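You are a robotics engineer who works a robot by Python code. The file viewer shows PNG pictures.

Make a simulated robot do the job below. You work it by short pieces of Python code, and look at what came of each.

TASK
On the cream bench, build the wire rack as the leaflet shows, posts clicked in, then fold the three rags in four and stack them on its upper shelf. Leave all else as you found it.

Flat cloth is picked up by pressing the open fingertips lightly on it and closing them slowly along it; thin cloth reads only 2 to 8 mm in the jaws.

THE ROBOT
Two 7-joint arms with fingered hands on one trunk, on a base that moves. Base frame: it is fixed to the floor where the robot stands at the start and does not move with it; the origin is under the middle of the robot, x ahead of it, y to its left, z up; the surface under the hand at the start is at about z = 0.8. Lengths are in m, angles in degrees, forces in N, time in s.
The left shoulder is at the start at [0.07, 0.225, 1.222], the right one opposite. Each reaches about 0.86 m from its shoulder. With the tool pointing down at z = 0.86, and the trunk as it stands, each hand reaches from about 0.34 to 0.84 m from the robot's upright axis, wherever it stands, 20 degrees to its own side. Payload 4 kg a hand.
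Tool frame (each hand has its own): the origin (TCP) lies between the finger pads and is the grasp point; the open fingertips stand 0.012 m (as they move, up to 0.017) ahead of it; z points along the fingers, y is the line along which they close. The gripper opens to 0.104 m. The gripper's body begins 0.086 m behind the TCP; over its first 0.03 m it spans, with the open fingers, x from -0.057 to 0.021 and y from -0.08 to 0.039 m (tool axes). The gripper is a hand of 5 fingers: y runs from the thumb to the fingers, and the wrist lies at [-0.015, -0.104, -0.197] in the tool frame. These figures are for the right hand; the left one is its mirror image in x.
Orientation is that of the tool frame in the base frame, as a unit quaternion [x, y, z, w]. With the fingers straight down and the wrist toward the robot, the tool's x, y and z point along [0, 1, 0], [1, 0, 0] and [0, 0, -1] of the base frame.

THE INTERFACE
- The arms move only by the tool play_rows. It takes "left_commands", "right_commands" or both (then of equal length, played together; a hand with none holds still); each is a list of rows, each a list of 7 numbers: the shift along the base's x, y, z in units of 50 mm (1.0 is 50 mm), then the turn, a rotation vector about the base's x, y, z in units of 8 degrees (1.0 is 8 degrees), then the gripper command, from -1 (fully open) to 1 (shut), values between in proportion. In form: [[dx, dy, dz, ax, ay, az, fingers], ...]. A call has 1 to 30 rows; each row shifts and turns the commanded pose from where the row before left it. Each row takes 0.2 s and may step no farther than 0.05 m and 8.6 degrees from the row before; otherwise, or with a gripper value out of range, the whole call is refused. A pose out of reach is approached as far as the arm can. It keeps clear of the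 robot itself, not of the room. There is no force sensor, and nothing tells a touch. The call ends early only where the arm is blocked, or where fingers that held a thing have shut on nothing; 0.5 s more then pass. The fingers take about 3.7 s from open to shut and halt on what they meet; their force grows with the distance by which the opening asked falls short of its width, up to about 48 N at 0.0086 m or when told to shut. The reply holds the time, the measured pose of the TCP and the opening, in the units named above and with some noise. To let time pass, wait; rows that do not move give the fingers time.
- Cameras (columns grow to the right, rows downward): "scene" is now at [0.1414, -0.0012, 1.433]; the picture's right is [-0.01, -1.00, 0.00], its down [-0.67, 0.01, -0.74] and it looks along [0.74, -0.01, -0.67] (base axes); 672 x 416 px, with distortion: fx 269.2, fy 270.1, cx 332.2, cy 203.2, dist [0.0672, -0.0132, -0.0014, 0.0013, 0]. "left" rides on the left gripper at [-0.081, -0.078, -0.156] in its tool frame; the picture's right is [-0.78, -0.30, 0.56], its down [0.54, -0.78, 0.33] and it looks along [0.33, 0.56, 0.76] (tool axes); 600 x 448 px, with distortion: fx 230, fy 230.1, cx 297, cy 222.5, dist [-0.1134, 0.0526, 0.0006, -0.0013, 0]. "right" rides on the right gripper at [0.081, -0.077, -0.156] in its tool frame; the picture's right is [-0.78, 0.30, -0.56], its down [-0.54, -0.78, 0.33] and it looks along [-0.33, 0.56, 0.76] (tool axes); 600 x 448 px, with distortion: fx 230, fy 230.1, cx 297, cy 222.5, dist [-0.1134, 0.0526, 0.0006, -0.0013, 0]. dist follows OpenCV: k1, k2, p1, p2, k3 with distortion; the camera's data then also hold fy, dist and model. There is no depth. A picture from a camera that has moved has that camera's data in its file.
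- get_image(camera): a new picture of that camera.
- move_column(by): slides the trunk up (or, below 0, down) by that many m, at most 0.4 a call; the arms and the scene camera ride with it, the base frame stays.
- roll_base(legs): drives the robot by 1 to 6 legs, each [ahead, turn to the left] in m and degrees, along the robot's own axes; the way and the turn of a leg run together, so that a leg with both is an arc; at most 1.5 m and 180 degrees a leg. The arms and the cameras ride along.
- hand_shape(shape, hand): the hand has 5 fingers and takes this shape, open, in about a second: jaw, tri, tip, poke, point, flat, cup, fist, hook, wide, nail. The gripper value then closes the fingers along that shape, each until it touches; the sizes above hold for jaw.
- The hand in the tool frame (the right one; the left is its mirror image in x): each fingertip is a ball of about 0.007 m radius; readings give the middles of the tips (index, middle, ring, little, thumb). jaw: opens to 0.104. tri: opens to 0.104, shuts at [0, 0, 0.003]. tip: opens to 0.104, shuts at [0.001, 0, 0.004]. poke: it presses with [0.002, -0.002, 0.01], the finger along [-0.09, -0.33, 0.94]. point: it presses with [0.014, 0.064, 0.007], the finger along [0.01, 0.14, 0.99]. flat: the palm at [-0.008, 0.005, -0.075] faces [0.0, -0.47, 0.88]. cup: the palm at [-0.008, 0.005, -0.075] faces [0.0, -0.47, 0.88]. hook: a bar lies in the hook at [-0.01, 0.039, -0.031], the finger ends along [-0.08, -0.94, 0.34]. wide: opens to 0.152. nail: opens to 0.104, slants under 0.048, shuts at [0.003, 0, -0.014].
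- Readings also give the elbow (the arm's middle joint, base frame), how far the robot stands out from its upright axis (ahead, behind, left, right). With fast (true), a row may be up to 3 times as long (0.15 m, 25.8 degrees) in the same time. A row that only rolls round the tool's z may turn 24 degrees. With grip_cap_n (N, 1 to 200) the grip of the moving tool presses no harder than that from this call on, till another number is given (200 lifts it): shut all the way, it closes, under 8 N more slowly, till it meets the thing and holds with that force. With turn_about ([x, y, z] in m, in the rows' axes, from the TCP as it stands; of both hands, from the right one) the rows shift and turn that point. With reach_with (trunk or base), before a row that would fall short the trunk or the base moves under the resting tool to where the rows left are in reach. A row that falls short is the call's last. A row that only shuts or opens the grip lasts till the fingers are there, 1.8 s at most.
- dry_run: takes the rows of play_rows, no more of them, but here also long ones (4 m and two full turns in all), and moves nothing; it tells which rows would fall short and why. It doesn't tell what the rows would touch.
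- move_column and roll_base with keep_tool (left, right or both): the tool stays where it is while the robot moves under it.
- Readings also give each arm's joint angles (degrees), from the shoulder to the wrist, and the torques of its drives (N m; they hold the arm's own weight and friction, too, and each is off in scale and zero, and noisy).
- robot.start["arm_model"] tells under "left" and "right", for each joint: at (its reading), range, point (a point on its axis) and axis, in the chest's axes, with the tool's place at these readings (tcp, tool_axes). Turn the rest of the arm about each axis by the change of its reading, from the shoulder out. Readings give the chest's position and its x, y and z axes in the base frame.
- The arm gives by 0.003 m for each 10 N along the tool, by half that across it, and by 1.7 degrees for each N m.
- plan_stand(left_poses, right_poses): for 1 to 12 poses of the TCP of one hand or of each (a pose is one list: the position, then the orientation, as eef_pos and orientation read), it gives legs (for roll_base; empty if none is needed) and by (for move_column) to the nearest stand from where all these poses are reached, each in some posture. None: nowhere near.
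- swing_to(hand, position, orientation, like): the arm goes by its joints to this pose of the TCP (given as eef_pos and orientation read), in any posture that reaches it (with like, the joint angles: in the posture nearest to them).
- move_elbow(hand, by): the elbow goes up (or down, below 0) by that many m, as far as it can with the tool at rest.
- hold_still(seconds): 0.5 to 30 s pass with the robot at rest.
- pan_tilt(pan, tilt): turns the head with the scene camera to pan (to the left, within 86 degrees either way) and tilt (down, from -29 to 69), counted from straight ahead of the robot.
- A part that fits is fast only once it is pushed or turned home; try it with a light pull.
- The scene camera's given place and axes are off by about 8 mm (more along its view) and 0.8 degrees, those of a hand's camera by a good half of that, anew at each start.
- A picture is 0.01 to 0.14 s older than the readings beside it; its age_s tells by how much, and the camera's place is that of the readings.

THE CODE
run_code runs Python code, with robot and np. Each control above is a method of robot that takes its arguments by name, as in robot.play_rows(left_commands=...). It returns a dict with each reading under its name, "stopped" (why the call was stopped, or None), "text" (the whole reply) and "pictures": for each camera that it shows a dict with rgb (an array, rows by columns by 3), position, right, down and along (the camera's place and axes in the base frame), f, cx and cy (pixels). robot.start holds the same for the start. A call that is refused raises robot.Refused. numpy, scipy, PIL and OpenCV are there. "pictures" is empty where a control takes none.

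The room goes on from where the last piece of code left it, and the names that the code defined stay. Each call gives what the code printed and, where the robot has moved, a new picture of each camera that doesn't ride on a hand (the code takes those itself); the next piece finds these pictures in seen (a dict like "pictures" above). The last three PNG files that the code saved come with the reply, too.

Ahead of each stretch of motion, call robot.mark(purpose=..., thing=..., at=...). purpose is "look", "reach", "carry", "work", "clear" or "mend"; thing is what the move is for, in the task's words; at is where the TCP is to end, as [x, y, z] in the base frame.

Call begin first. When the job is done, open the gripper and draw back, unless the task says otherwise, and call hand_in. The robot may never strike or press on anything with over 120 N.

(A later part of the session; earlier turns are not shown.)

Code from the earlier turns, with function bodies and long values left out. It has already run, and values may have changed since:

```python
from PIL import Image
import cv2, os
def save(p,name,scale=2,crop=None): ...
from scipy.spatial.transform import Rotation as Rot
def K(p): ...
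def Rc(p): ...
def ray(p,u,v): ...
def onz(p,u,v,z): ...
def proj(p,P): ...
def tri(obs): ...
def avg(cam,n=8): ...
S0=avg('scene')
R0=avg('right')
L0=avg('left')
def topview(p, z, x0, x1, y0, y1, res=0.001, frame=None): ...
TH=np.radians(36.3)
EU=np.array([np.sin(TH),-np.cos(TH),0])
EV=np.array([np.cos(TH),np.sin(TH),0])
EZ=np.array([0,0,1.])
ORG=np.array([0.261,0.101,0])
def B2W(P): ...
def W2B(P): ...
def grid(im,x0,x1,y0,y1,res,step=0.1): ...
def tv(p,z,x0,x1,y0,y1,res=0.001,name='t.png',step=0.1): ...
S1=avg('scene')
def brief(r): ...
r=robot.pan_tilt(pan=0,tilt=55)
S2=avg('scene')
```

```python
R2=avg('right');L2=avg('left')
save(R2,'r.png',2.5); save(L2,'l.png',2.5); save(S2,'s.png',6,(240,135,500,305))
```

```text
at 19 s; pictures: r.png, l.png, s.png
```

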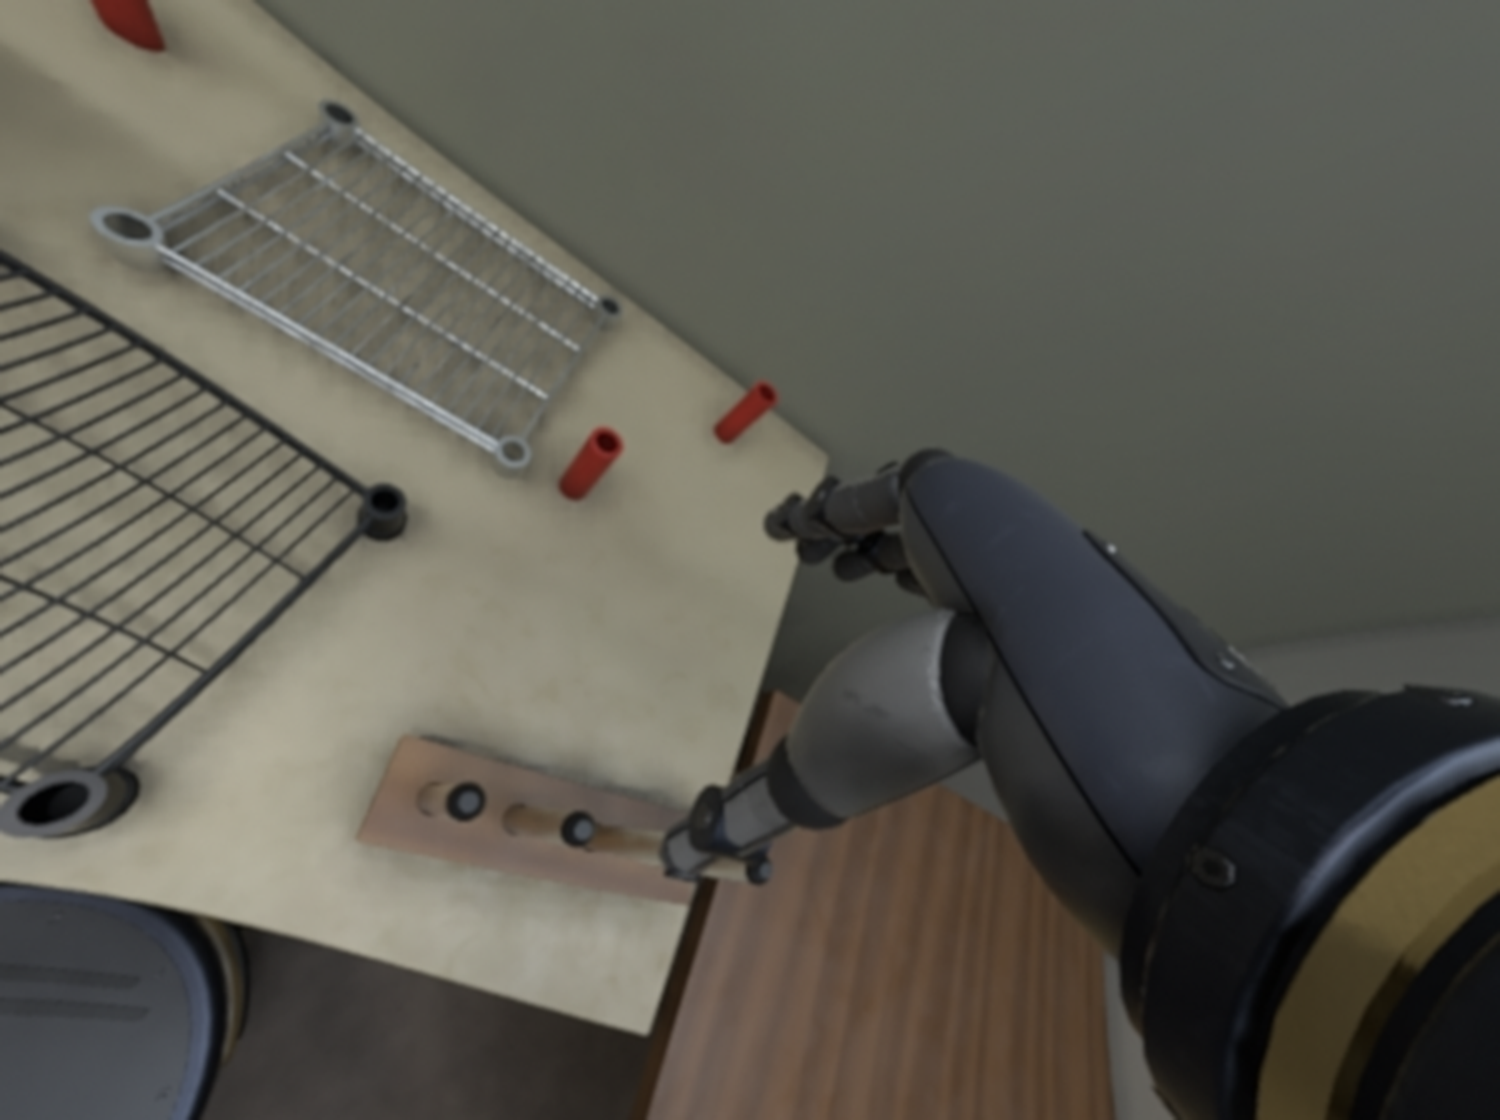

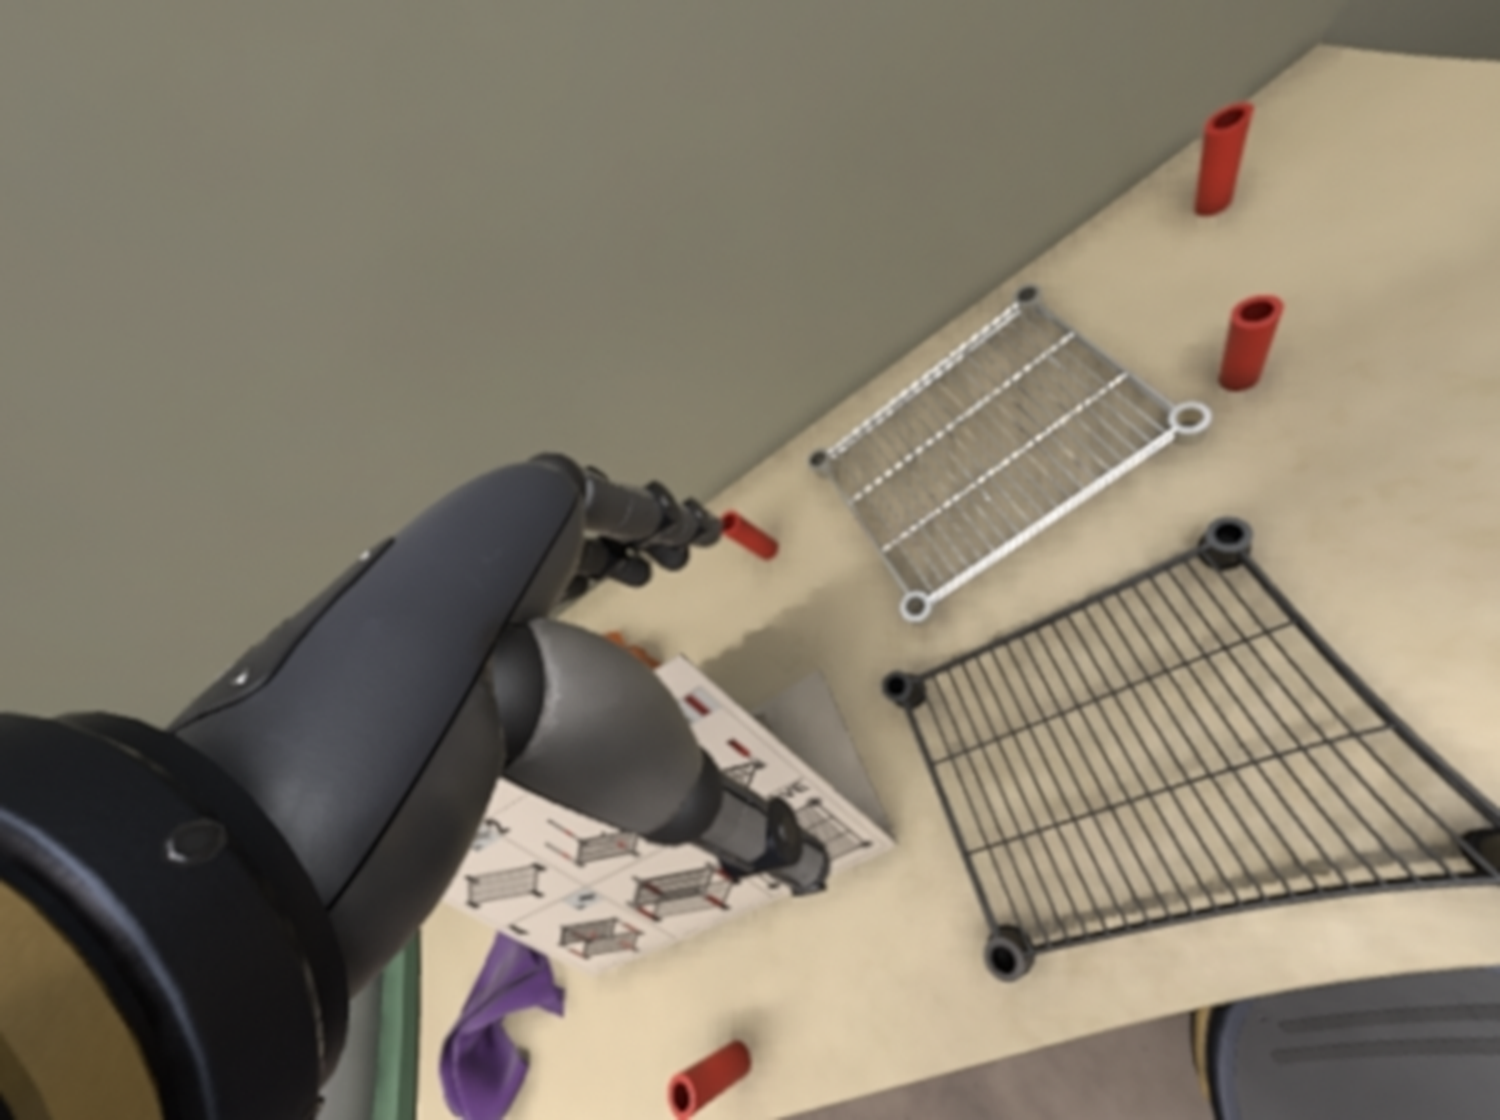

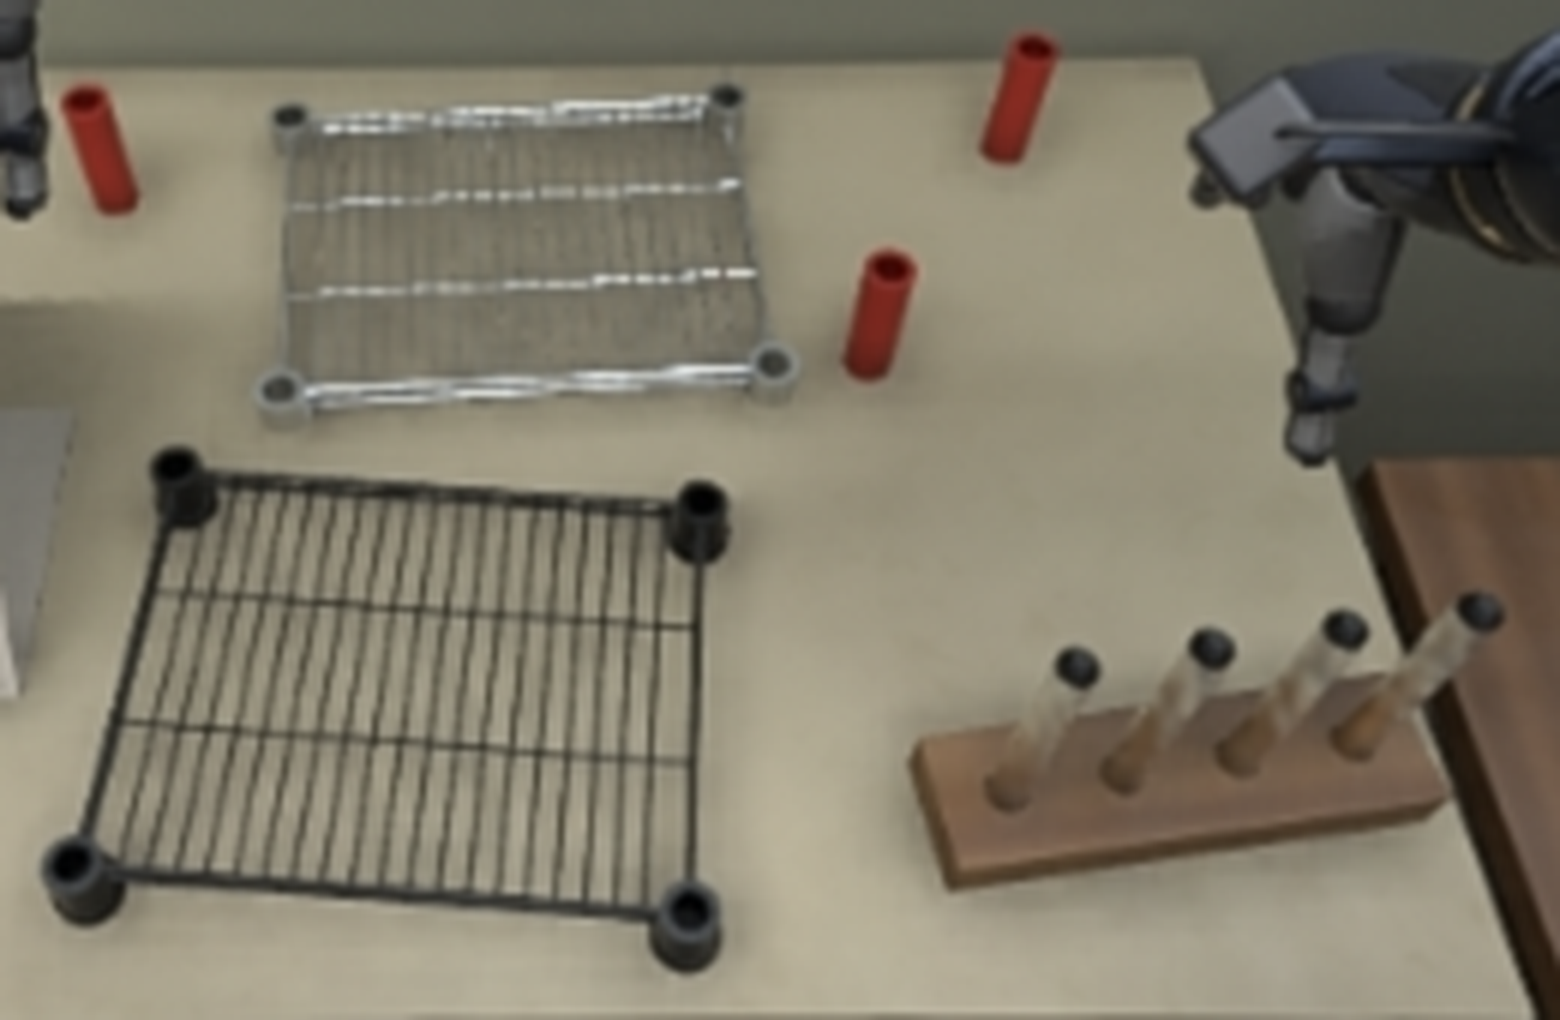

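```python
def s6(u,v): return (240+(u+.5)/6-.5,135+(v+.5)/6-.5)
def h25(u,v): return ((u+.5)/2.5-.5,(v+.5)/2.5-.5)
PICS=dict(S2=S2,R2=R2,L2=L2)
CAM=dict(S2='scene',R2='right',L2='left')
OBS={}
def ob(pt,pic,uv): OBS[(pt,pic)]=np.array(uv,float)
for n,uv in dict(kFL=(176,467),kFR=(703,501),kNL=(71,862),kNR=(689,908),cFL=(291,118),cFR=(727,96),cNL=(280,389),cNR=(773,364),s1=(86,101),s2=(890,268),s3=(1034,47),p1=(1079,663),p2=(1214,645),p3=(1349,626),p4=(1482,607)).items(): ob(n,'S2',s6(*uv))
for n,uv in dict(kFR=(385,499),kNR=(53,802),cFL=(339,114),cFR=(610,305),cNL=(127,226),cNR=(513,451),s2=(607,441),s3=(766,393),p1=(467,801),p2=(580,829),p4=(761,872)).items(): ob(n,'R2',h25(*uv))
for n,uv in dict(kFL=(898,685),kFR=(1229,534),kNL=(1005,959),cFL=(819,459),cFR=(1028,294),cNL=(915,606),cNR=(1189,416),s1=(729,521),s2=(1257,310),s3=(1229,118),s4=(682,1094)).items(): ob(n,'L2',h25(*uv))
ob('s4','S2',(133.3,281.5))
PT={}
for n in sorted(set(k[0] for k in OBS)):
    X,res=tri([(PICS[k[1]],*OBS[k]) for k in OBS if k[0]==n]); PT[n]=X; print(n,W2B(X),res)
```

```text
cFL [0.887  0.6139 0.8069] [array([-1.6, -1.2]), array([-0.4,  1.5]), array([ 1.8, -0.7])]
cFR [1.1966 0.6358 0.8035] [array([-0.9, -1.2]), array([-0.6,  1.7]), array([ 0.8, -0.6])]
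cNL [0.9004 0.376  0.8085] [array([-1.7, -0.5]), array([0. , 1.2]), array([ 1.8, -1.2])]
cNR [1.2102 0.3984 0.8002] [array([-0.8, -0.6]), array([0.1, 1.3]), array([ 0.5, -0.4])]
kFL [0.8499 0.3065 0.8251] [array([-1.5, -0.1]), array([ 1.8, -1. ])]
kFR [1.1561 0.2813 0.8241] [array([-1.2, -0.2]), array([-0.1,  1.5]), array([ 0.9, -1.5])]
kNL [0.8325 0.0696 0.8367] [array([-1.4, -0.1]), array([ 1.9, -0.9])]
kNR [1.1367 0.0445 0.835 ] [array([-0.3, -0.3]), array([0.3, 0.8])]
p1 [1.3019 0.1066 0.9687] [array([-0.2, -0.1]), array([0.3, 0.3])]
p2 [1.363  0.1157 0.9671] [array([-0.1, -0. ]), array([0.1, 0.1])]
p3 [ 1.1567 -0.1291  1.4567] [array([ 0., -0.])]
p4 [1.4806 0.1311 0.9732] [array([ 0.3, -0.1]), array([-0.5, -0.1])]
s1 [0.7683 0.5609 0.8728] [array([-1.9, -1. ]), array([ 2.5, -0.4])]
s2 [1.2747 0.4167 0.8706] [array([-0.6, -0.6]), array([-0.4,  1.5]), array([ 0.3, -0.8])]
s3 [1.3948 0.6082 0.8686] [array([-0.3, -0.9]), array([-0.8,  1.2]), array([ 0.5, -0.8])]
s4 [0.534 0.053 0.888] [array([ 3.3, -0.2]), array([-2.8, -1.3])]
at 19 s; pictures: none, as the robot has not moved
```

```python
import time
from scipy.ndimage import map_coordinates
from scipy.optimize import least_squares, minimize
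def patch(p,X,half=0.025,res=0.00025):
    b=W2B(X); return topview(p,b[2],b[0]-half,b[0]+half,b[1]-half,b[1]+half,res)
def samp(p,P,ch=None):
    uv=proj(p,P); im=p['rgb'].astype(float); im=im.mean(2) if ch is None else im[...,ch]
    return map_coordinates(im,[uv[:,1],uv[:,0]],order=1,mode='nearest')
ANG=np.linspace(0,2*np.pi,48,endpoint=False); CIR=np.outer(np.cos(ANG),EU)+np.outer(np.sin(ANG),EV)
def refine(p,X,r,sign=1,ch=None,d=0.002,rng=0.003):
    im=p['rgb'].astype(float); im=im.mean(2) if ch is None else im[...,ch]
    def sm(P):
        uv=proj(p,P); return map_coordinates(im,[uv[:,1],uv[:,0]],order=1,mode='nearest')
    def f(a):
        c=X+a[0]*EU+a[1]*EV; e=sign*(sm(c+(r+d)*CIR)-sm(c+(r-d)*CIR))
        return -np.mean(np.sign(e)*np.sqrt(np.abs(e)))
    g=np.arange(-rng,rng+1e-9,0.0005); a=min(([i,j] for i in g for j in g),key=f)
    a=minimize(f,a,method='Nelder-Mead',options=dict(xatol=2e-5,fatol=1e-4,initial_simplex=np.array(a)+np.array([[0,0],[3e-4,0],[0,3e-4]]))).x
    return X+a[0]*EU+a[1]*EV
ZN=dict(k=0.84,c=0.82,s=0.888,p=0.97)
RN=dict(k=0.009,c=0.010,s=0.009,p=0.008)
def sheet(keys,name='p.png',cols=8,zf=None):
    tiles=[]
    for k in keys:
        p=PICS[k[1]]; X=onz(p,*OBS[k],ZN[k[0][0]] if zf is None else zf(k)); t=patch(p,X).astype(float)
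        t=np.clip(255*(t/255)**0.7,0,255).astype(np.uint8)[:200,:200].copy()
        for rr in [RN.get(k[0][0],0.008)]:
            for a in ANG[::3]: cv2.circle(t,(int(round(100+rr/0.00025*np.cos(a))),int(round(100+rr/0.00025*np.sin(a)))),1,(0,255,0),-1)
        cv2.circle(t,(100,100),1,(0,255,255),-1); cv2.putText(t,k[0]+' '+k[1],(2,14),0,0.5,(255,255,0),1); tiles.append(t)
    while len(tiles)%cols: tiles.append(np.zeros_like(tiles[0]))
    Image.fromarray(np.vstack([np.hstack(tiles[i:i+cols]) for i in range(0,len(tiles),cols)])).save(name)
sheet(sorted(OBS))
```

```text
at 19 s; pictures: p.png
```

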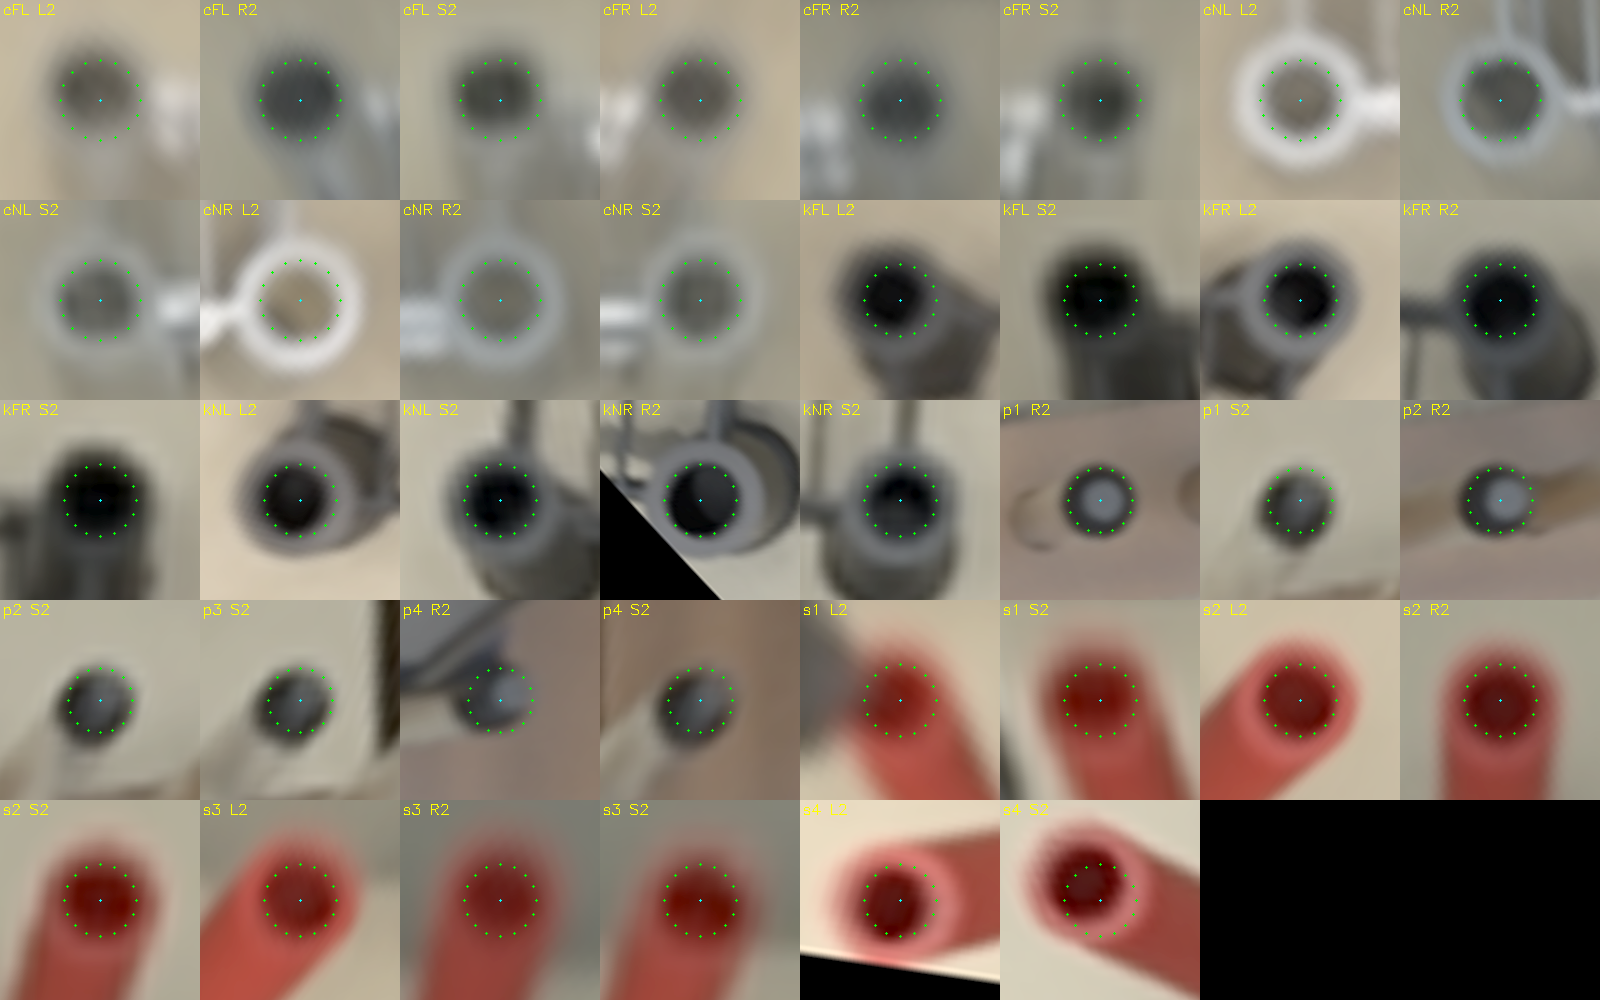

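```python
def autoref(k,X=None,rng=0.003):
    p=PICS[k[1]]; t=k[0][0]
    if X is None: X=onz(p,*OBS[k],ZN[t])
    if t=='p': Y=refine(p,X,0.005,-1,d=0.0015,rng=min(rng,0.002))
    else: Y=refine(p,X,RN[t],1,rng=rng)
    OBS[k]=proj(p,Y)[0]
for k in list(OBS): autoref(k,rng=0.005 if k==('s4','S2') else 0.002)
DEL=dict(scene=np.zeros(6),left=np.zeros(6),right=np.zeros(6))
def cor(p,cam,d=None):
    d=DEL[cam] if d is None else d
    R=Rc(p); U,_,Vt=np.linalg.svd(R); R=U@Vt
    q=dict(p); q['position']=p['position']+R@d[:3]; R2_=R@Rot.from_rotvec(d[3:]).as_matrix()
    q['right'],q['down'],q['along']=R2_.T; return q
def C(name): return cor(PICS[name],CAM[name])
SIG={}
def rect(c,a,W,D,z):
    e1=np.array([np.cos(a),np.sin(a)]);e2=np.array([-np.sin(a),np.cos(a)])
    return {n:B2W([*(c+sx*W/2*e1+sy*D/2*e2),z]) for n,(sx,sy) in dict(FL=(-1,1),FR=(1,1),NL=(-1,-1),NR=(1,-1)).items()}
G=np.array([0.993,0.175,-0.08,0.304,0.232,0.84, 1.05,0.49,0.06,0.82, 0.888,0.97])
def bundle(verbose=True):
    global G
    free=sorted(set(k[0] for k in OBS if k[0][0] not in 'kc'))
    def unpack(x):
        d=dict(scene=x[:6],left=x[6:12],right=x[12:18]); g=x[18:30]; P={}
        for n,X in rect(g[:2],g[2],g[3],g[4],g[5]).items(): P['k'+n]=X
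        for n,X in rect(g[6:8],g[8],g[3],g[4],g[9]).items(): P['c'+n]=X
        for i,n in enumerate(free): P[n]=x[30+3*i:33+3*i]
        return d,g,P
    def res(x):
        d,g,P=unpack(x); pc={n:cor(PICS[n],CAM[n],d[CAM[n]]) for n in set(k[1] for k in OBS)}
        out=[(proj(pc[k[1]],P[k[0]])[0]-OBS[k])/SIG.get(k,0.25) for k in OBS]
        out.append(d['scene']/[.005,.005,.008,.008,.008,.008])
        for c in ['left','right']: out.append(d[c]/[.003,.003,.004,.005,.005,.005])
        for n in free:
            if n[0]=='s': out.append([(P[n][2]-g[10])/0.0002])
            if n[0]=='p': out.append([(P[n][2]-g[11])/0.0003])
        return np.concatenate(out)
    for n in free:
        if n not in PT: PT[n]=tri([(C(k[1]),*OBS[k]) for k in OBS if k[0]==n])[0]
    x0=np.concatenate([DEL['scene'],DEL['left'],DEL['right'],G]+[PT[n] for n in free])
    s=least_squares(res,x0,loss='soft_l1',f_scale=2.0,x_scale=0.001)
    d,G,P=unpack(s.x); DEL.update(d); PT.update(P)
    cov=np.linalg.pinv(s.jac.T@s.jac); sd=np.sqrt(np.diag(cov))
    if verbose:
        for i,c in enumerate(['scene','left','right']): print(c,'mm',(d[c][:3]*1e3).round(1),'deg',np.degrees(d[c][3:]).round(2),'sd',(sd[6*i:6*i+3]*1e3).round(1),np.degrees(sd[6*i+3:6*i+6]).round(2))
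        print('G',G,'\nsd',sd[18:30])
        for n in sorted(P): print(n,W2B(P[n]),{k[1]:tuple((proj(C(k[1]),P[n])[0]-OBS[k]).round(1).tolist()) for k in OBS if k[0]==n})
PT['p3']=onz(S2,*OBS[('p3','S2')],0.97)
for k in OBS:
    if k[0][0]=='p' and k[1]=='S2': SIG[k]=0.5
SIG[('s1','L2')]=0.6; SIG[('p4','R2')]=0.6
bundle()
```

```text
scene mm [-0.2  0.6 -3.4] deg [ 0.18 -0.14 -0.05] sd [2.9 3.  5.3] [0.17 0.18 0.17]
left mm [ 0.6 -1.3  1.3] deg [-0.01  0.82 -0.09] sd [2.6 2.2 2.9] [0.15 0.2  0.16]
right mm [-0.8  0.1 -1.6] deg [-0.09 -0.29 -0.06] sd [2.4 2.4 3.1] [0.15 0.15 0.16]
G [ 0.9951  0.171  -0.0865  0.3019  0.2322  0.8419  1.0499  0.4909  0.0567
  0.8226  0.889   0.974 ] 
sd [0.0028 0.003  0.0034 0.004  0.0031 0.0076 0.0028 0.0064 0.0035 0.0079
 0.007  0.0064]
cFL [0.8926 0.5983 0.8226] {'S2': (0.0, -0.1), 'R2': (-0.1, 0.0), 'L2': (0.2, -0.0)}
cFR [1.194  0.6154 0.8226] {'S2': (-0.0, -0.2), 'R2': (-0.0, 0.1), 'L2': (0.1, 0.0)}
cNL [0.9058 0.3664 0.8226] {'S2': (-0.0, -0.1), 'R2': (-0.1, 0.0), 'L2': (0.1, -0.0)}
cNR [1.2071 0.3836 0.8226] {'S2': (-0.1, -0.2), 'R2': (0.1, 0.0), 'L2': (-0.2, 0.1)}
kFL [0.8548 0.2997 0.8419] {'S2': (0.1, 0.3), 'L2': (0.2, 0.0)}
kFR [1.1555 0.2736 0.8419] {'S2': (0.1, 0.8), 'R2': (0.2, -0.0), 'L2': (-0.1, -0.4)}
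kNL [0.8347 0.0684 0.8419] {'S2': (0.0, -0.0), 'L2': (-0.2, 0.2)}
kNR [1.1354 0.0423 0.8419] {'S2': (-0.1, -0.2), 'R2': (-0.1, -0.0)}
p1 [1.2991 0.1039 0.974 ] {'S2': (-0.1, -0.1), 'R2': (0.0, 0.0)}
p2 [1.3597 0.1129 0.974 ] {'S2': (0.4, -0.2), 'R2': (-0.1, -0.0)}
p3 [1.4186 0.1217 0.974 ] {'S2': (0.0, 0.0)}
p4 [1.4795 0.1307 0.974 ] {'S2': (0.2, 0.2), 'R2': (-0.2, -0.2)}
s1 [0.7759 0.5454 0.889 ] {'S2': (0.1, -0.0), 'L2': (-0.4, 0.4)}
s2 [1.2698 0.4025 0.889 ] {'S2': (-0.1, 0.1), 'R2': (0.1, 0.0), 'L2': (-0.0, -0.0)}
s3 [1.3848 0.5861 0.889 ] {'S2': (-0.1, -0.0), 'R2': (-0.0, -0.0), 'L2': (0.0, -0.0)}
s4 [0.5346 0.0536 0.889 ] {'L2': (0.1, -0.0), 'S2': (-0.1, -0.0)}
at 19 s; pictures: none, as the robot has not moved
```

```python
from scipy.spatial.transform import Slerp
ST=robot.get_image(camera='scene'); brief(ST)
RB=np.stack([EU,EV,EZ],1)   # bench->world
R_DOWN=np.array([[-1,0,0],[0,1,0],[0,0,-1.]]).T
def ori(yaw=0,pitch=0,roll=0):
    # bench-frame tool orientation; pitch>0 tips the fingers forward (along tool y), roll about tool y; yaw about up
    return Rot.from_euler('z',yaw,degrees=True)*Rot.from_euler('x',pitch,degrees=True)*Rot.from_euler('y',roll,degrees=True)*Rot.from_matrix(R_DOWN)
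RBW=Rot.from_matrix(RB)
def meas(r,h): return W2B(r[h+'_eef_pos']), RBW.inv()*Rot.from_quat(r[h+'_orientation'])
def ypr(R):
    return (R*Rot.from_matrix(R_DOWN).inv()).as_euler('ZXY',degrees=True)
CMD={}; GR=dict(left=-1.,right=-1.)
def sync(r=None,n=6,hands=('left','right')):
    rs=[robot.get_image(camera='scene') for i in range(n)]
    for h in hands:
        ms=[meas(q,h) for q in rs]
        CMD[h]=(np.mean([m[0] for m in ms],0),Rot.concatenate([m[1] for m in ms]).mean())
def state(n=6):
    rs=[robot.get_image(camera='scene') for i in range(n)]; o={}
    for h in ('left','right'):
        ms=[meas(q,h) for q in rs]
        o[h]=dict(p=np.mean([m[0] for m in ms],0),R=Rot.concatenate([m[1] for m in ms]).mean(),w=np.mean([q[h+'_gripper_width'] for q in rs]),
                  q=np.mean([q[h+'_joint angles'] for q in rs],0),tau=np.mean([q[h+'_joint torques'] for q in rs],0),tips=np.mean([q[h+'_fingertips'] for q in rs],0))
    o['r']=rs[-1]; return o
sync()
def gw(w,full=0.104): return float(np.clip(1-2*w/full,-1,1))
def path(h,wps,v=0.04,w=7.5,start=None,g0=None):
    # wps: list of dict(p,R,g,v,n); returns list of (p,R,g) one per row
    p0,R0=CMD[h] if start is None else start; g0=GR[h] if g0 is None else g0; out=[]
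    for wp in wps:
        p1=np.array(wp.get('p',p0),float); R1=wp.get('R',R0); g1=wp.get('g',g0)
        rv=(R1*R0.inv()).as_rotvec(); a=np.degrees(np.linalg.norm(rv))
        n=max(wp.get('n',1),int(np.ceil(np.linalg.norm(p1-p0)/wp.get('v',v)-1e-6)),int(np.ceil(a/wp.get('w',w)-1e-6)))
        for i in range(1,n+1):
            t=i/n; out.append((p0+(p1-p0)*t,Rot.from_rotvec(rv*t)*R0,g1 if wp.get('gnow') else g0+(g1-g0)*t))
        p0,R0,g0=p1,R1,g1
    return out
def torows(h,seq,start=None):
    p0,R0=CMD[h] if start is None else start; rows=[]
    for p,R,g in seq:
        rows.append([*(RB@(p-p0)/0.05),*(np.degrees(RB@(R*R0.inv()).as_rotvec())/8),float(np.clip(g,-1,1))]); p0,R0=p,R
    return [[float(x) for x in r] for r in rows]
def show(r,hands=('left','right')):
    print('t',r['time'],'stopped',r['stopped'])
    for h in hands:
        p,R=meas(r,h); print(' ',h,'p',p,'err mm',((p-CMD[h][0])*1e3).round(1),'ypr',ypr(R).round(1),'w',r[h+'_gripper_width'],'q',r[h+'_joint angles'])
def play(left=None,right=None,quiet=False,**kw):
    seqs={h:s for h,s in (('left',left),('right',right)) if s}
    n=max(len(s) for s in seqs.values())
    for h in seqs: seqs[h]=list(seqs[h])+[seqs[h][-1]]*(n-len(seqs[h]))
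    for i in range(0,n,30):
        a={h+'_commands':torows(h,s[i:i+30]) for h,s in seqs.items()}
        r=robot.play_rows(**a,**kw)
        for h,s in seqs.items(): p,R,g=s[i:i+30][-1]; CMD[h]=(p,R); GR[h]=g
        if r['stopped']: print('STOPPED',r['text'][:600]); break
    if not quiet: show(r,tuple(seqs))
    return r
def go(h,wps,v=0.04,w=7.5,**kw): return play(**{h:path(h,wps,v,w)},**kw)
def dry(h,wps):
    r=robot.dry_run(**{h+'_commands':torows(h,path(h,wps,v=10,w=170))}); t=r['text']; print(t.split('\ntime')[0][:900]); return r
def mark(purpose,thing,p): robot.mark(purpose=purpose,thing=thing,at=[float(x) for x in B2W(p)])
def PB(n): return W2B(PT[n])
print(CMD['right'][0],ypr(CMD['right'][1]),CMD['left'][0],ypr(CMD['left'][1]))
r=dry('right',[dict(p=[1.299,0.104,0.95],R=ori(8)),dict(p=[1.299,0.104,1.02]),dict(p=[0.855,0.30,1.02]),dict(p=[0.855,0.30,0.94]),dict(p=[0.835,0.068,1.02]),dict(p=[0.835,0.068,0.94]),dict(p=[1.135,0.042,0.94]),dict(p=[1.48,0.13,0.95])])
print(r['text'])
```

```text
Traceback (most recent call last):
  File "code10", line 3, in <module>
    ST=robot.get_image(camera='scene'); brief(ST)
                                        ~~~~~^^^^
  File "code5", line 3, in brief
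    print('t',r['time'],'stopped',r['stopped'])
              ~^^^^^^^^
KeyError: 'time'
at 19 s; pictures: none, as the robot has not moved
```

```python
print(ST.keys()); print(ST['text'])
print([a for a in dir(robot) if not a.startswith('_')])
print(r.keys())
d=robot.dry_run(right_commands=[[0,0,-1,0,0,0,-1]]); print(d.keys()); print(d['text'])
```

```text
dict_keys(['stopped', 'text', 'taken', 'pictures'])
taken
['Refused', 'start']
dict_keys(['stopped', 'text', 'time', 'left_eef_pos', 'left_orientation', 'left_gripper_width', 'left_shape', 'left_fingertips', 'left_joint angles', 'left_joint torques', 'left_elbow', 'right_eef_pos', 'right_orientation', 'right_gripper_width', 'right_shape', 'right_fingertips', 'right_joint angles', 'right_joint torques', 'right_elbow', 'trunk travel left (down, up)', 'robot x, y, heading', 'stands out', 'chest position', 'chest axes', 'head pan, tilt', 'pictures'])
dict_keys(['stopped', 'text', 'every row is in reach', 'right fingertips at the last pose, as now bent (base frame)', 'pictures'])
every row is in reach
right fingertips at the last pose, as now bent (base frame): [[1.227, -0.836, 1.089], [1.238, -0.85, 1.088], [1.248, -0.863, 1.092], [1.255, -0.877, 1.111], [1.136, -0.91, 1.091]]
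at 19 s; pictures: scene
```

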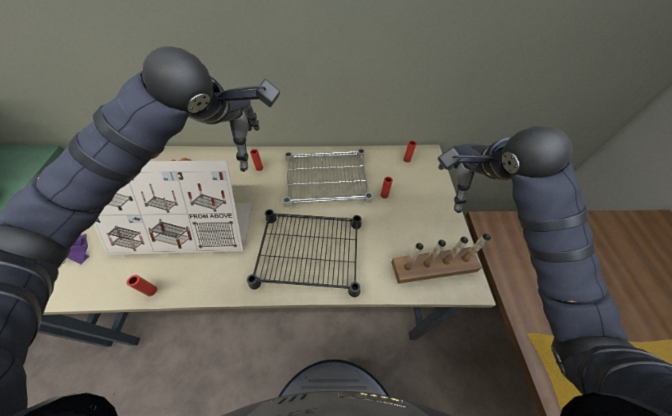

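```python
from scipy.spatial.transform import Slerp
LAST=r
RB=np.stack([EU,EV,EZ],1)   # bench->world
R_DOWN=np.array([[-1,0,0],[0,1,0],[0,0,-1.]]).T
def ori(yaw=0,pitch=0,roll=0):
    return Rot.from_euler('z',yaw,degrees=True)*Rot.from_euler('x',pitch,degrees=True)*Rot.from_euler('y',roll,degrees=True)*Rot.from_matrix(R_DOWN)
RBW=Rot.from_matrix(RB)
def meas(r,h): return W2B(r[h+'_eef_pos']), RBW.inv()*Rot.from_quat(r[h+'_orientation'])
def ypr(R): return (R*Rot.from_matrix(R_DOWN).inv()).as_euler('ZXY',degrees=True)
def campose(p): return W2B(p['position']), RBW.inv()*Rot.from_matrix(Rc(p))
for h,a,b in (('left',L0,L2),('right',R0,R2)):
    for rr,p in ((robot.start,a),(LAST,b)):
        t,R=meas(rr,h); c,Q=campose(p); print(h,R.inv().apply(c-t),(R.inv()*Q).as_matrix().T.ravel())
print([robot.get_image(camera='right')['pictures']['right']['position'] for i in range(4)])
print(LAST['text'])
```

```text
left [-0.0816 -0.0768 -0.1552] [-0.7745 -0.2967  0.5586  0.536  -0.7768  0.3306  0.3358  0.5555  0.7607]
left [-0.0821 -0.0766 -0.1553] [-0.7756 -0.2954  0.5579  0.5341 -0.7781  0.3306  0.3365  0.5544  0.7612]
right [ 0.0816 -0.0776 -0.1559] [-0.7762  0.2961 -0.5566 -0.5351 -0.7764  0.3331 -0.3335  0.5564  0.7611]
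right [ 0.0813 -0.0773 -0.1559] [-0.7766  0.2971 -0.5555 -0.5352 -0.7763  0.3331 -0.3323  0.556   0.7619]
[array([ 1.0737, -0.8539,  1.2983]), array([ 1.0737, -0.8539,  1.2983]), array([ 1.0737, -0.8539,  1.2983]), array([ 1.0737, -0.8539,  1.2983])]
time: 19.5
left_eef_pos: [0.9661, -0.496, 1.2239]
left_orientation: [0.456, 0.89, 0.0, 0.001]
left_gripper_width: 0.1037
left_shape: jaw
left_fingertips: [[-0.0061, 0.0577, 0.0029], [0.0114, 0.0588, 0.0041], [0.0284, 0.0593, -0.0001], [0.0433, 0.0569, -0.0192], [0.0006, -0.059, 0.0018]]
left_joint angles: [53.1, 37.8, -43.2, 114.7, 38.7, -97.8, 49.1]
left_joint torques: [12.88, 2.2, 10.04, 1.64, -0.58, 0.4, -0.08]
left_elbow: [0.616, -0.452, 1.272]
right_eef_pos: [1.1838, -0.875, 1.1423]
right_orientation: [0.456, 0.89, -0.001, 0.0]
right_gripper_width: 0.1037
right_shape: jaw
right_fingertips: [[0.0064, 0.0583, 0.0033], [-0.0106, 0.0592, 0.0039], [-0.0275, 0.0585, 0.0003], [-0.0436, 0.0571, -0.0197], [-0.0002, -0.0588, 0.0024]]
right_joint angles: [18.1, 27.3, -7.8, 121.8, 22.9, -96.9, 20.2]
right_joint torques: [15.39, 4.22, 4.63, 6.31, -0.24, 1.21, 0.0]
right_elbow: [0.985, -1.16, 1.148]
trunk travel left (down, up): [-0.917, 0.023]
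robot x, y, heading: [0.6224, -0.9597, 35.7]
stands out: [0.63, 0.27, 0.49, 0.45]
chest position: [0.621, -0.9617, 1.4221]
chest axes: [[0.8113, 0.5846, -0.0002], [-0.5846, 0.8113, 0.0], [0.0001, 0.0001, 1.0]]
head pan, tilt: [0.0, 54.9]
at 19 s; pictures: none, as the robot has not moved
```

```python
CMD={h:meas(LAST,h) for h in ('left','right')}; GR=dict(left=-1.,right=-1.)
def gw(w,full=0.104): return float(np.clip(1-2*w/full,-1,1))
def path(h,wps,v=0.04,w=7.5,start=None,g0=None):
    p0,R0=CMD[h] if start is None else start; g0=GR[h] if g0 is None else g0; out=[]
    for wp in wps:
        p1=np.array(wp.get('p',p0),float); R1=wp.get('R',R0); g1=wp.get('g',g0)
        rv=(R1*R0.inv()).as_rotvec(); a=np.degrees(np.linalg.norm(rv))
        n=max(wp.get('n',1),int(np.ceil(np.linalg.norm(p1-p0)/wp.get('v',v)-1e-6)),int(np.ceil(a/wp.get('w',w)-1e-6)))
        for i in range(1,n+1):
            t=i/n; out.append((p0+(p1-p0)*t,Rot.from_rotvec(rv*t)*R0,g1 if wp.get('gnow') else g0+(g1-g0)*t))
        p0,R0,g0=p1,R1,g1
    return out
def torows(h,seq,start=None):
    p0,R0=CMD[h] if start is None else start; rows=[]
    for p,R,g in seq:
        rows.append([*(RB@(p-p0)/0.05),*(np.degrees(RB@(R*R0.inv()).as_rotvec())/8),float(np.clip(g,-1,1))]); p0,R0=p,R
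    return [[float(x) for x in r] for r in rows]
def show(r,hands=('left','right')):
    print('t',r['time'],'stopped',r['stopped'])
    for h in hands:
        p,R=meas(r,h); print(' ',h,'p',p,'err mm',((p-CMD[h][0])*1e3).round(1),'ypr',ypr(R).round(1),'w',r[h+'_gripper_width'],'q',r[h+'_joint angles'])
def play(left=None,right=None,quiet=False,**kw):
    global LAST
    seqs={h:s for h,s in (('left',left),('right',right)) if s}
    n=max(len(s) for s in seqs.values())
    for h in seqs: seqs[h]=list(seqs[h])+[seqs[h][-1]]*(n-len(seqs[h]))
    for i in range(0,n,30):
        a={h+'_commands':torows(h,s[i:i+30]) for h,s in seqs.items()}
        r=robot.play_rows(**a,**kw); LAST=r
        for h,s in seqs.items(): p,R,g=s[i:i+30][-1]; CMD[h]=(p,R); GR[h]=g
        if r['stopped']:
            print('STOPPED',r['text'].split('\nleft_eef')[0][:700])
            for h in seqs: CMD[h]=meas(r,h)
            break
    if not quiet: show(r,tuple(seqs))
    return r
def go(h,wps,v=0.04,w=7.5,**kw): return play(**{h:path(h,wps,v,w)},**kw)
def dry(h,wps):
    r=robot.dry_run(**{h+'_commands':torows(h,path(h,wps,v=10,w=170))}); print(r['text'].split('\n'+h+' fingertips')[0][:900]); return r
def mark(purpose,thing,p): robot.mark(purpose=purpose,thing=thing,at=[float(x) for x in B2W(p)])
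def PB(n): return W2B(PT[n])
def snap(name,cam,n=6):
    PICS[name]=avg(cam,n); CAM[name]=cam; return C(name)
print(CMD['right'][0],ypr(CMD['right'][1]),CMD['left'][0],ypr(CMD['left'][1]))
r=dry('right',[dict(p=[1.299,0.104,0.95],R=ori(8)),dict(p=[1.299,0.104,1.02]),dict(p=[0.855,0.30,1.02]),dict(p=[0.855,0.30,0.94]),dict(p=[0.835,0.068,1.02]),dict(p=[0.835,0.068,0.94]),dict(p=[1.135,0.042,0.94]),dict(p=[1.48,0.13,0.95])])
r=dry('right',[dict(p=[1.299,0.104,0.95],R=ori(8)),dict(p=[1.299,0.104,1.02]),dict(p=[0.855,0.30,1.02],R=ori(35)),dict(p=[0.855,0.30,0.94]),dict(p=[0.835,0.068,1.02]),dict(p=[0.835,0.068,0.94])])
r=dry('left',[dict(p=[1.299,0.104,0.95],R=ori(-30))])
r=dry('right',[dict(p=[1.27,0.40,0.87],R=ori(0)),dict(p=[1.385,0.586,0.87],R=ori(0))])
```

```text
[1.3329 0.1659 1.1423] [-0.5576 -0.102  -0.0523] [0.8986 0.2148 1.2239] [-0.5575  0.0523 -0.102 ]
right hand would fall short: row 3, 4, 5, 6, 7 (row 3: the arm would meet the robot's body; short by 0.065 m and 0.0 degrees; another posture of the arm reaches the last pose; with reach_with the robot looks for a place from which the rows are in reach)
right hand would fall short: row 3, 4, 5 (row 3: the arm would meet the robot's body; short by 0.035 m and 2.0 degrees; another posture of the arm reaches the last pose; with reach_with the robot looks for a place from which the rows are in reach)
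every row is in reach
right hand would fall short: row 1, 2 (row 1: the arm is stretched; short by 0.029 m and 0.0 degrees; no clear posture reaches the last pose from here; it does with the base 0.2 m ahead and 0.0 to the left and the trunk moved by -0.3; with reach_with the robot looks for a place from which the rows are in reach)
at 19 s; pictures: scene
```

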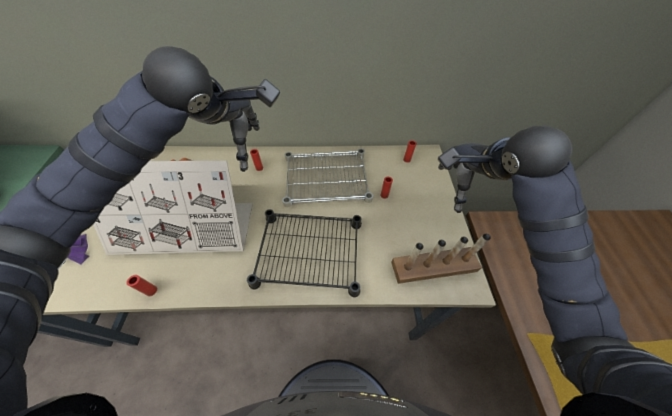

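```python
PICS['S0']=S0;CAM['S0']='scene';PICS['R0']=R0;CAM['R0']='right';PICS['L0']=L0;CAM['L0']='left';PICS['S1']=S1;CAM['S1']='scene'
X,res=tri([(C('S2'),227,161.5),(C('L2'),*h25(682,655)),(C('S0'),434.5,110.5),(C('R0'),451,32.5)]);print('leaflet top right',W2B(X),res)
X,res=tri([(C('S2'),242.5,250.5),(C('L2'),*h25(896,843)),(C('S0'),451,196.5),(C('R0'),367,176)]);print('leaflet bottom right',W2B(X),res)
X,res=tri([(C('S2'),251.5,203.5),(C('L2'),*h25(817,673))]);print('leaflet foot back right',W2B(X),res)
AM=robot.start['arm_model']
def fk(h,q):
    m=AM[h]; R=np.eye(3); t=np.zeros(3); pts=[]
    for a,p,d in zip(m['axis'],m['point'],np.radians(np.array(q)-m['at'])):
        p=np.array(p); pts.append(R@p+t); Q=Rot.from_rotvec(np.array(a)/np.linalg.norm(a)*d).as_matrix()
        t=t+R@(p-Q@p); R=R@Q
    return R@np.array(m['tcp'])+t, R@np.array(m['tool_axes']).T, np.array(pts)
def chest(r=None):
    r=r or LAST; return W2B(r['chest position']), RB.T@np.array(r['chest axes']).T
def fkB(h,q,ch=None):
    c,A=ch or chest(); p,R,pts=fk(h,q); return c+A@p, Rot.from_matrix(A@R), c+pts@A.T
def ik(h,p,R,q0,ch=None,wq=0.0005):
    lo,hi=np.array(AM[h]['range']).T; q0=np.clip(q0,lo+1e-3,hi-1e-3)
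    def f(q):
        P,Q,_=fkB(h,q,ch); return np.concatenate([(P-p)*10,(Q*R.inv()).as_rotvec(),wq*np.radians(q-q0)*10])
    s=least_squares(f,q0,bounds=(lo,hi)); e=f(s.x); return s.x,np.linalg.norm(e[:3])/10,np.degrees(np.linalg.norm(e[3:6]))
for h in ('left','right'): print(fkB(h,LAST[h+'_joint angles'])[0],meas(LAST,h)[0])
for y in (-20,-35,-50):
    print(y); r=dry('left',[dict(p=[1.299,0.104,1.03],R=ori(y)),dict(p=[1.299,0.104,0.95]),dict(p=[1.299,0.104,1.02]),dict(p=[0.855,0.30,1.02],R=ori(0)),dict(p=[0.855,0.30,0.94]),dict(p=[0.855,0.30,1.02]),dict(p=[1.36,0.113,1.02],R=ori(y)),dict(p=[1.36,0.113,0.95]),dict(p=[1.36,0.113,1.02]),dict(p=[0.835,0.068,1.02],R=ori(0)),dict(p=[0.835,0.068,0.94])])
r=dry('right',[dict(p=[1.48,0.131,1.03],R=ori(0)),dict(p=[1.48,0.131,0.95]),dict(p=[1.48,0.131,1.02]),dict(p=[1.155,0.274,1.02]),dict(p=[1.155,0.274,0.94]),dict(p=[1.155,0.274,1.02]),dict(p=[1.42,0.12,1.02]),dict(p=[1.42,0.12,0.95]),dict(p=[1.42,0.12,1.02]),dict(p=[1.135,0.042,1.02]),dict(p=[1.135,0.042,0.94])])
```

```text
leaflet top right [0.7798 0.3229 1.0666] [array([-0.4, -1. ]), array([0.1, 0.2]), array([-0.2,  0.2]), array([-0.2,  1.8])]
leaflet bottom right [0.7815 0.1739 0.8106] [array([ 0.2, -0.6]), array([0.4, 1. ]), array([-0.2, -0.6]), array([-0.8,  0.8])]
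leaflet foot back right [0.7727 0.367  0.7978] [array([-0.5, -0.1]), array([ 0.6, -0.3])]
[0.8982 0.2145 1.2237] [0.8986 0.2148 1.2239]
[1.333  0.1661 1.1429] [1.3329 0.1659 1.1423]
-20
left hand would fall short: row 7, 8, 9 (row 7: the arm would meet the robot's body; short by 0.047 m and 2.0 degrees; another posture of the arm reaches the last pose; with reach_with the robot looks for a place from which the rows are in reach)
-35
left hand would fall short: row 7, 8, 9 (row 7: the arm would meet the robot's body; short by 0.023 m and 1.0 degrees; another posture of the arm reaches the last pose; with reach_with the robot looks for a place from which the rows are in reach)
-50
left hand would fall short: row 7, 8, 9 (row 7: the arm would meet the robot's body; short by 0.005 m and 0.0 degrees; another posture of the arm reaches the last pose; with reach_with the robot looks for a place from which the rows are in reach)
every row is in reach
at 19 s; pictures: scene
```

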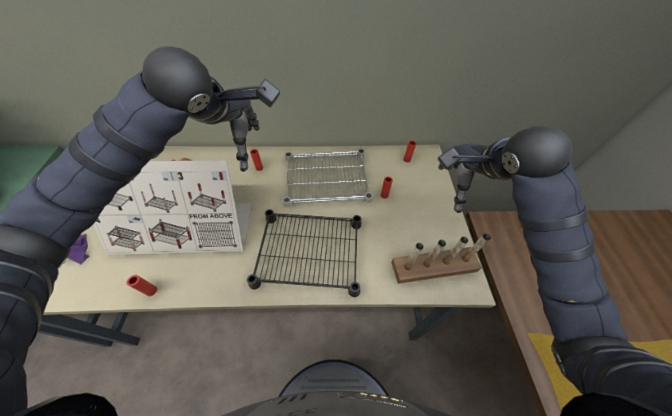

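```python
p4=PB('p4')
mark('reach','post',[p4[0],p4[1],0.94])
r=go('right',[dict(p=[p4[0],p4[1],1.015],R=ori(0),g=gw(0.05),n=7)])
c=snap('R3','right'); save(c,'r.png',2.5)
print(np.array(r['right_fingertips']))
def addobs(pic,names,rng=0.004):
    p=C(pic); ks=[]
    for n in names:
        X=PT[n]; uv=proj(p,X)[0]; H,W_=p['rgb'].shape[:2]
        if not(3<uv[0]<W_-3 and 3<uv[1]<H-3): print(n,'out of',pic); continue
        t=n[0]
        Y=refine(p,X,0.005,-1,d=0.0015,rng=rng) if t=='p' else refine(p,X,RN[t],1,rng=rng)
        OBS[(n,pic)]=proj(p,Y)[0]; ks.append((n,pic))
    return ks
def sheet(keys,name='p.png',cols=8):
    tiles=[]
    for k in keys:
        p=C(k[1]); X=onz(p,*OBS[k],PT[k[0]][2]); t=patch(p,X).astype(float)
        t=np.clip(255*(t/255)**0.7,0,255).astype(np.uint8)[:200,:200].copy()
        rr=RN.get(k[0][0],0.008)
        for a in ANG[::3]: cv2.circle(t,(int(round(100+rr/0.00025*np.cos(a))),int(round(100+rr/0.00025*np.sin(a)))),1,(0,255,0),-1)
        d=W2B(PT[k[0]])-W2B(X); cv2.circle(t,(int(round(100+d[0]/0.00025)),int(round(100-d[1]/0.00025))),2,(255,0,255),-1)
        cv2.circle(t,(100,100),1,(0,255,255),-1); cv2.putText(t,k[0]+' '+k[1],(2,14),0,0.5,(255,255,0),1); tiles.append(t)
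    while len(tiles)%cols: tiles.append(np.zeros_like(tiles[0]))
    Image.fromarray(np.vstack([np.hstack(tiles[i:i+cols]) for i in range(0,len(tiles),cols)])).save(name)
ks=addobs('R3',list(PT)); sheet(ks)
```

```text
t 21.4 stopped None
  right p [1.4805 0.1311 1.0151] err mm [1.  0.3 0.1] ypr [-0.  -0.1  0.1] w 0.0391 q [-5.4, 35.9, 9.8, 106.3, 36.6, -66.6, 1.5]
[[ 0.0068  0.0239  0.0029]
 [-0.0107  0.028   0.0032]
 [-0.0268  0.0327 -0.0004]
 [-0.0425  0.0352 -0.0121]
 [ 0.0007 -0.0153 -0.0001]]
cFL out of R3
cNL out of R3
kFL out of R3
kNL out of R3
kNR out of R3
s1 out of R3
s4 out of R3
at 22 s; pictures: scene, r.png, p.png
```

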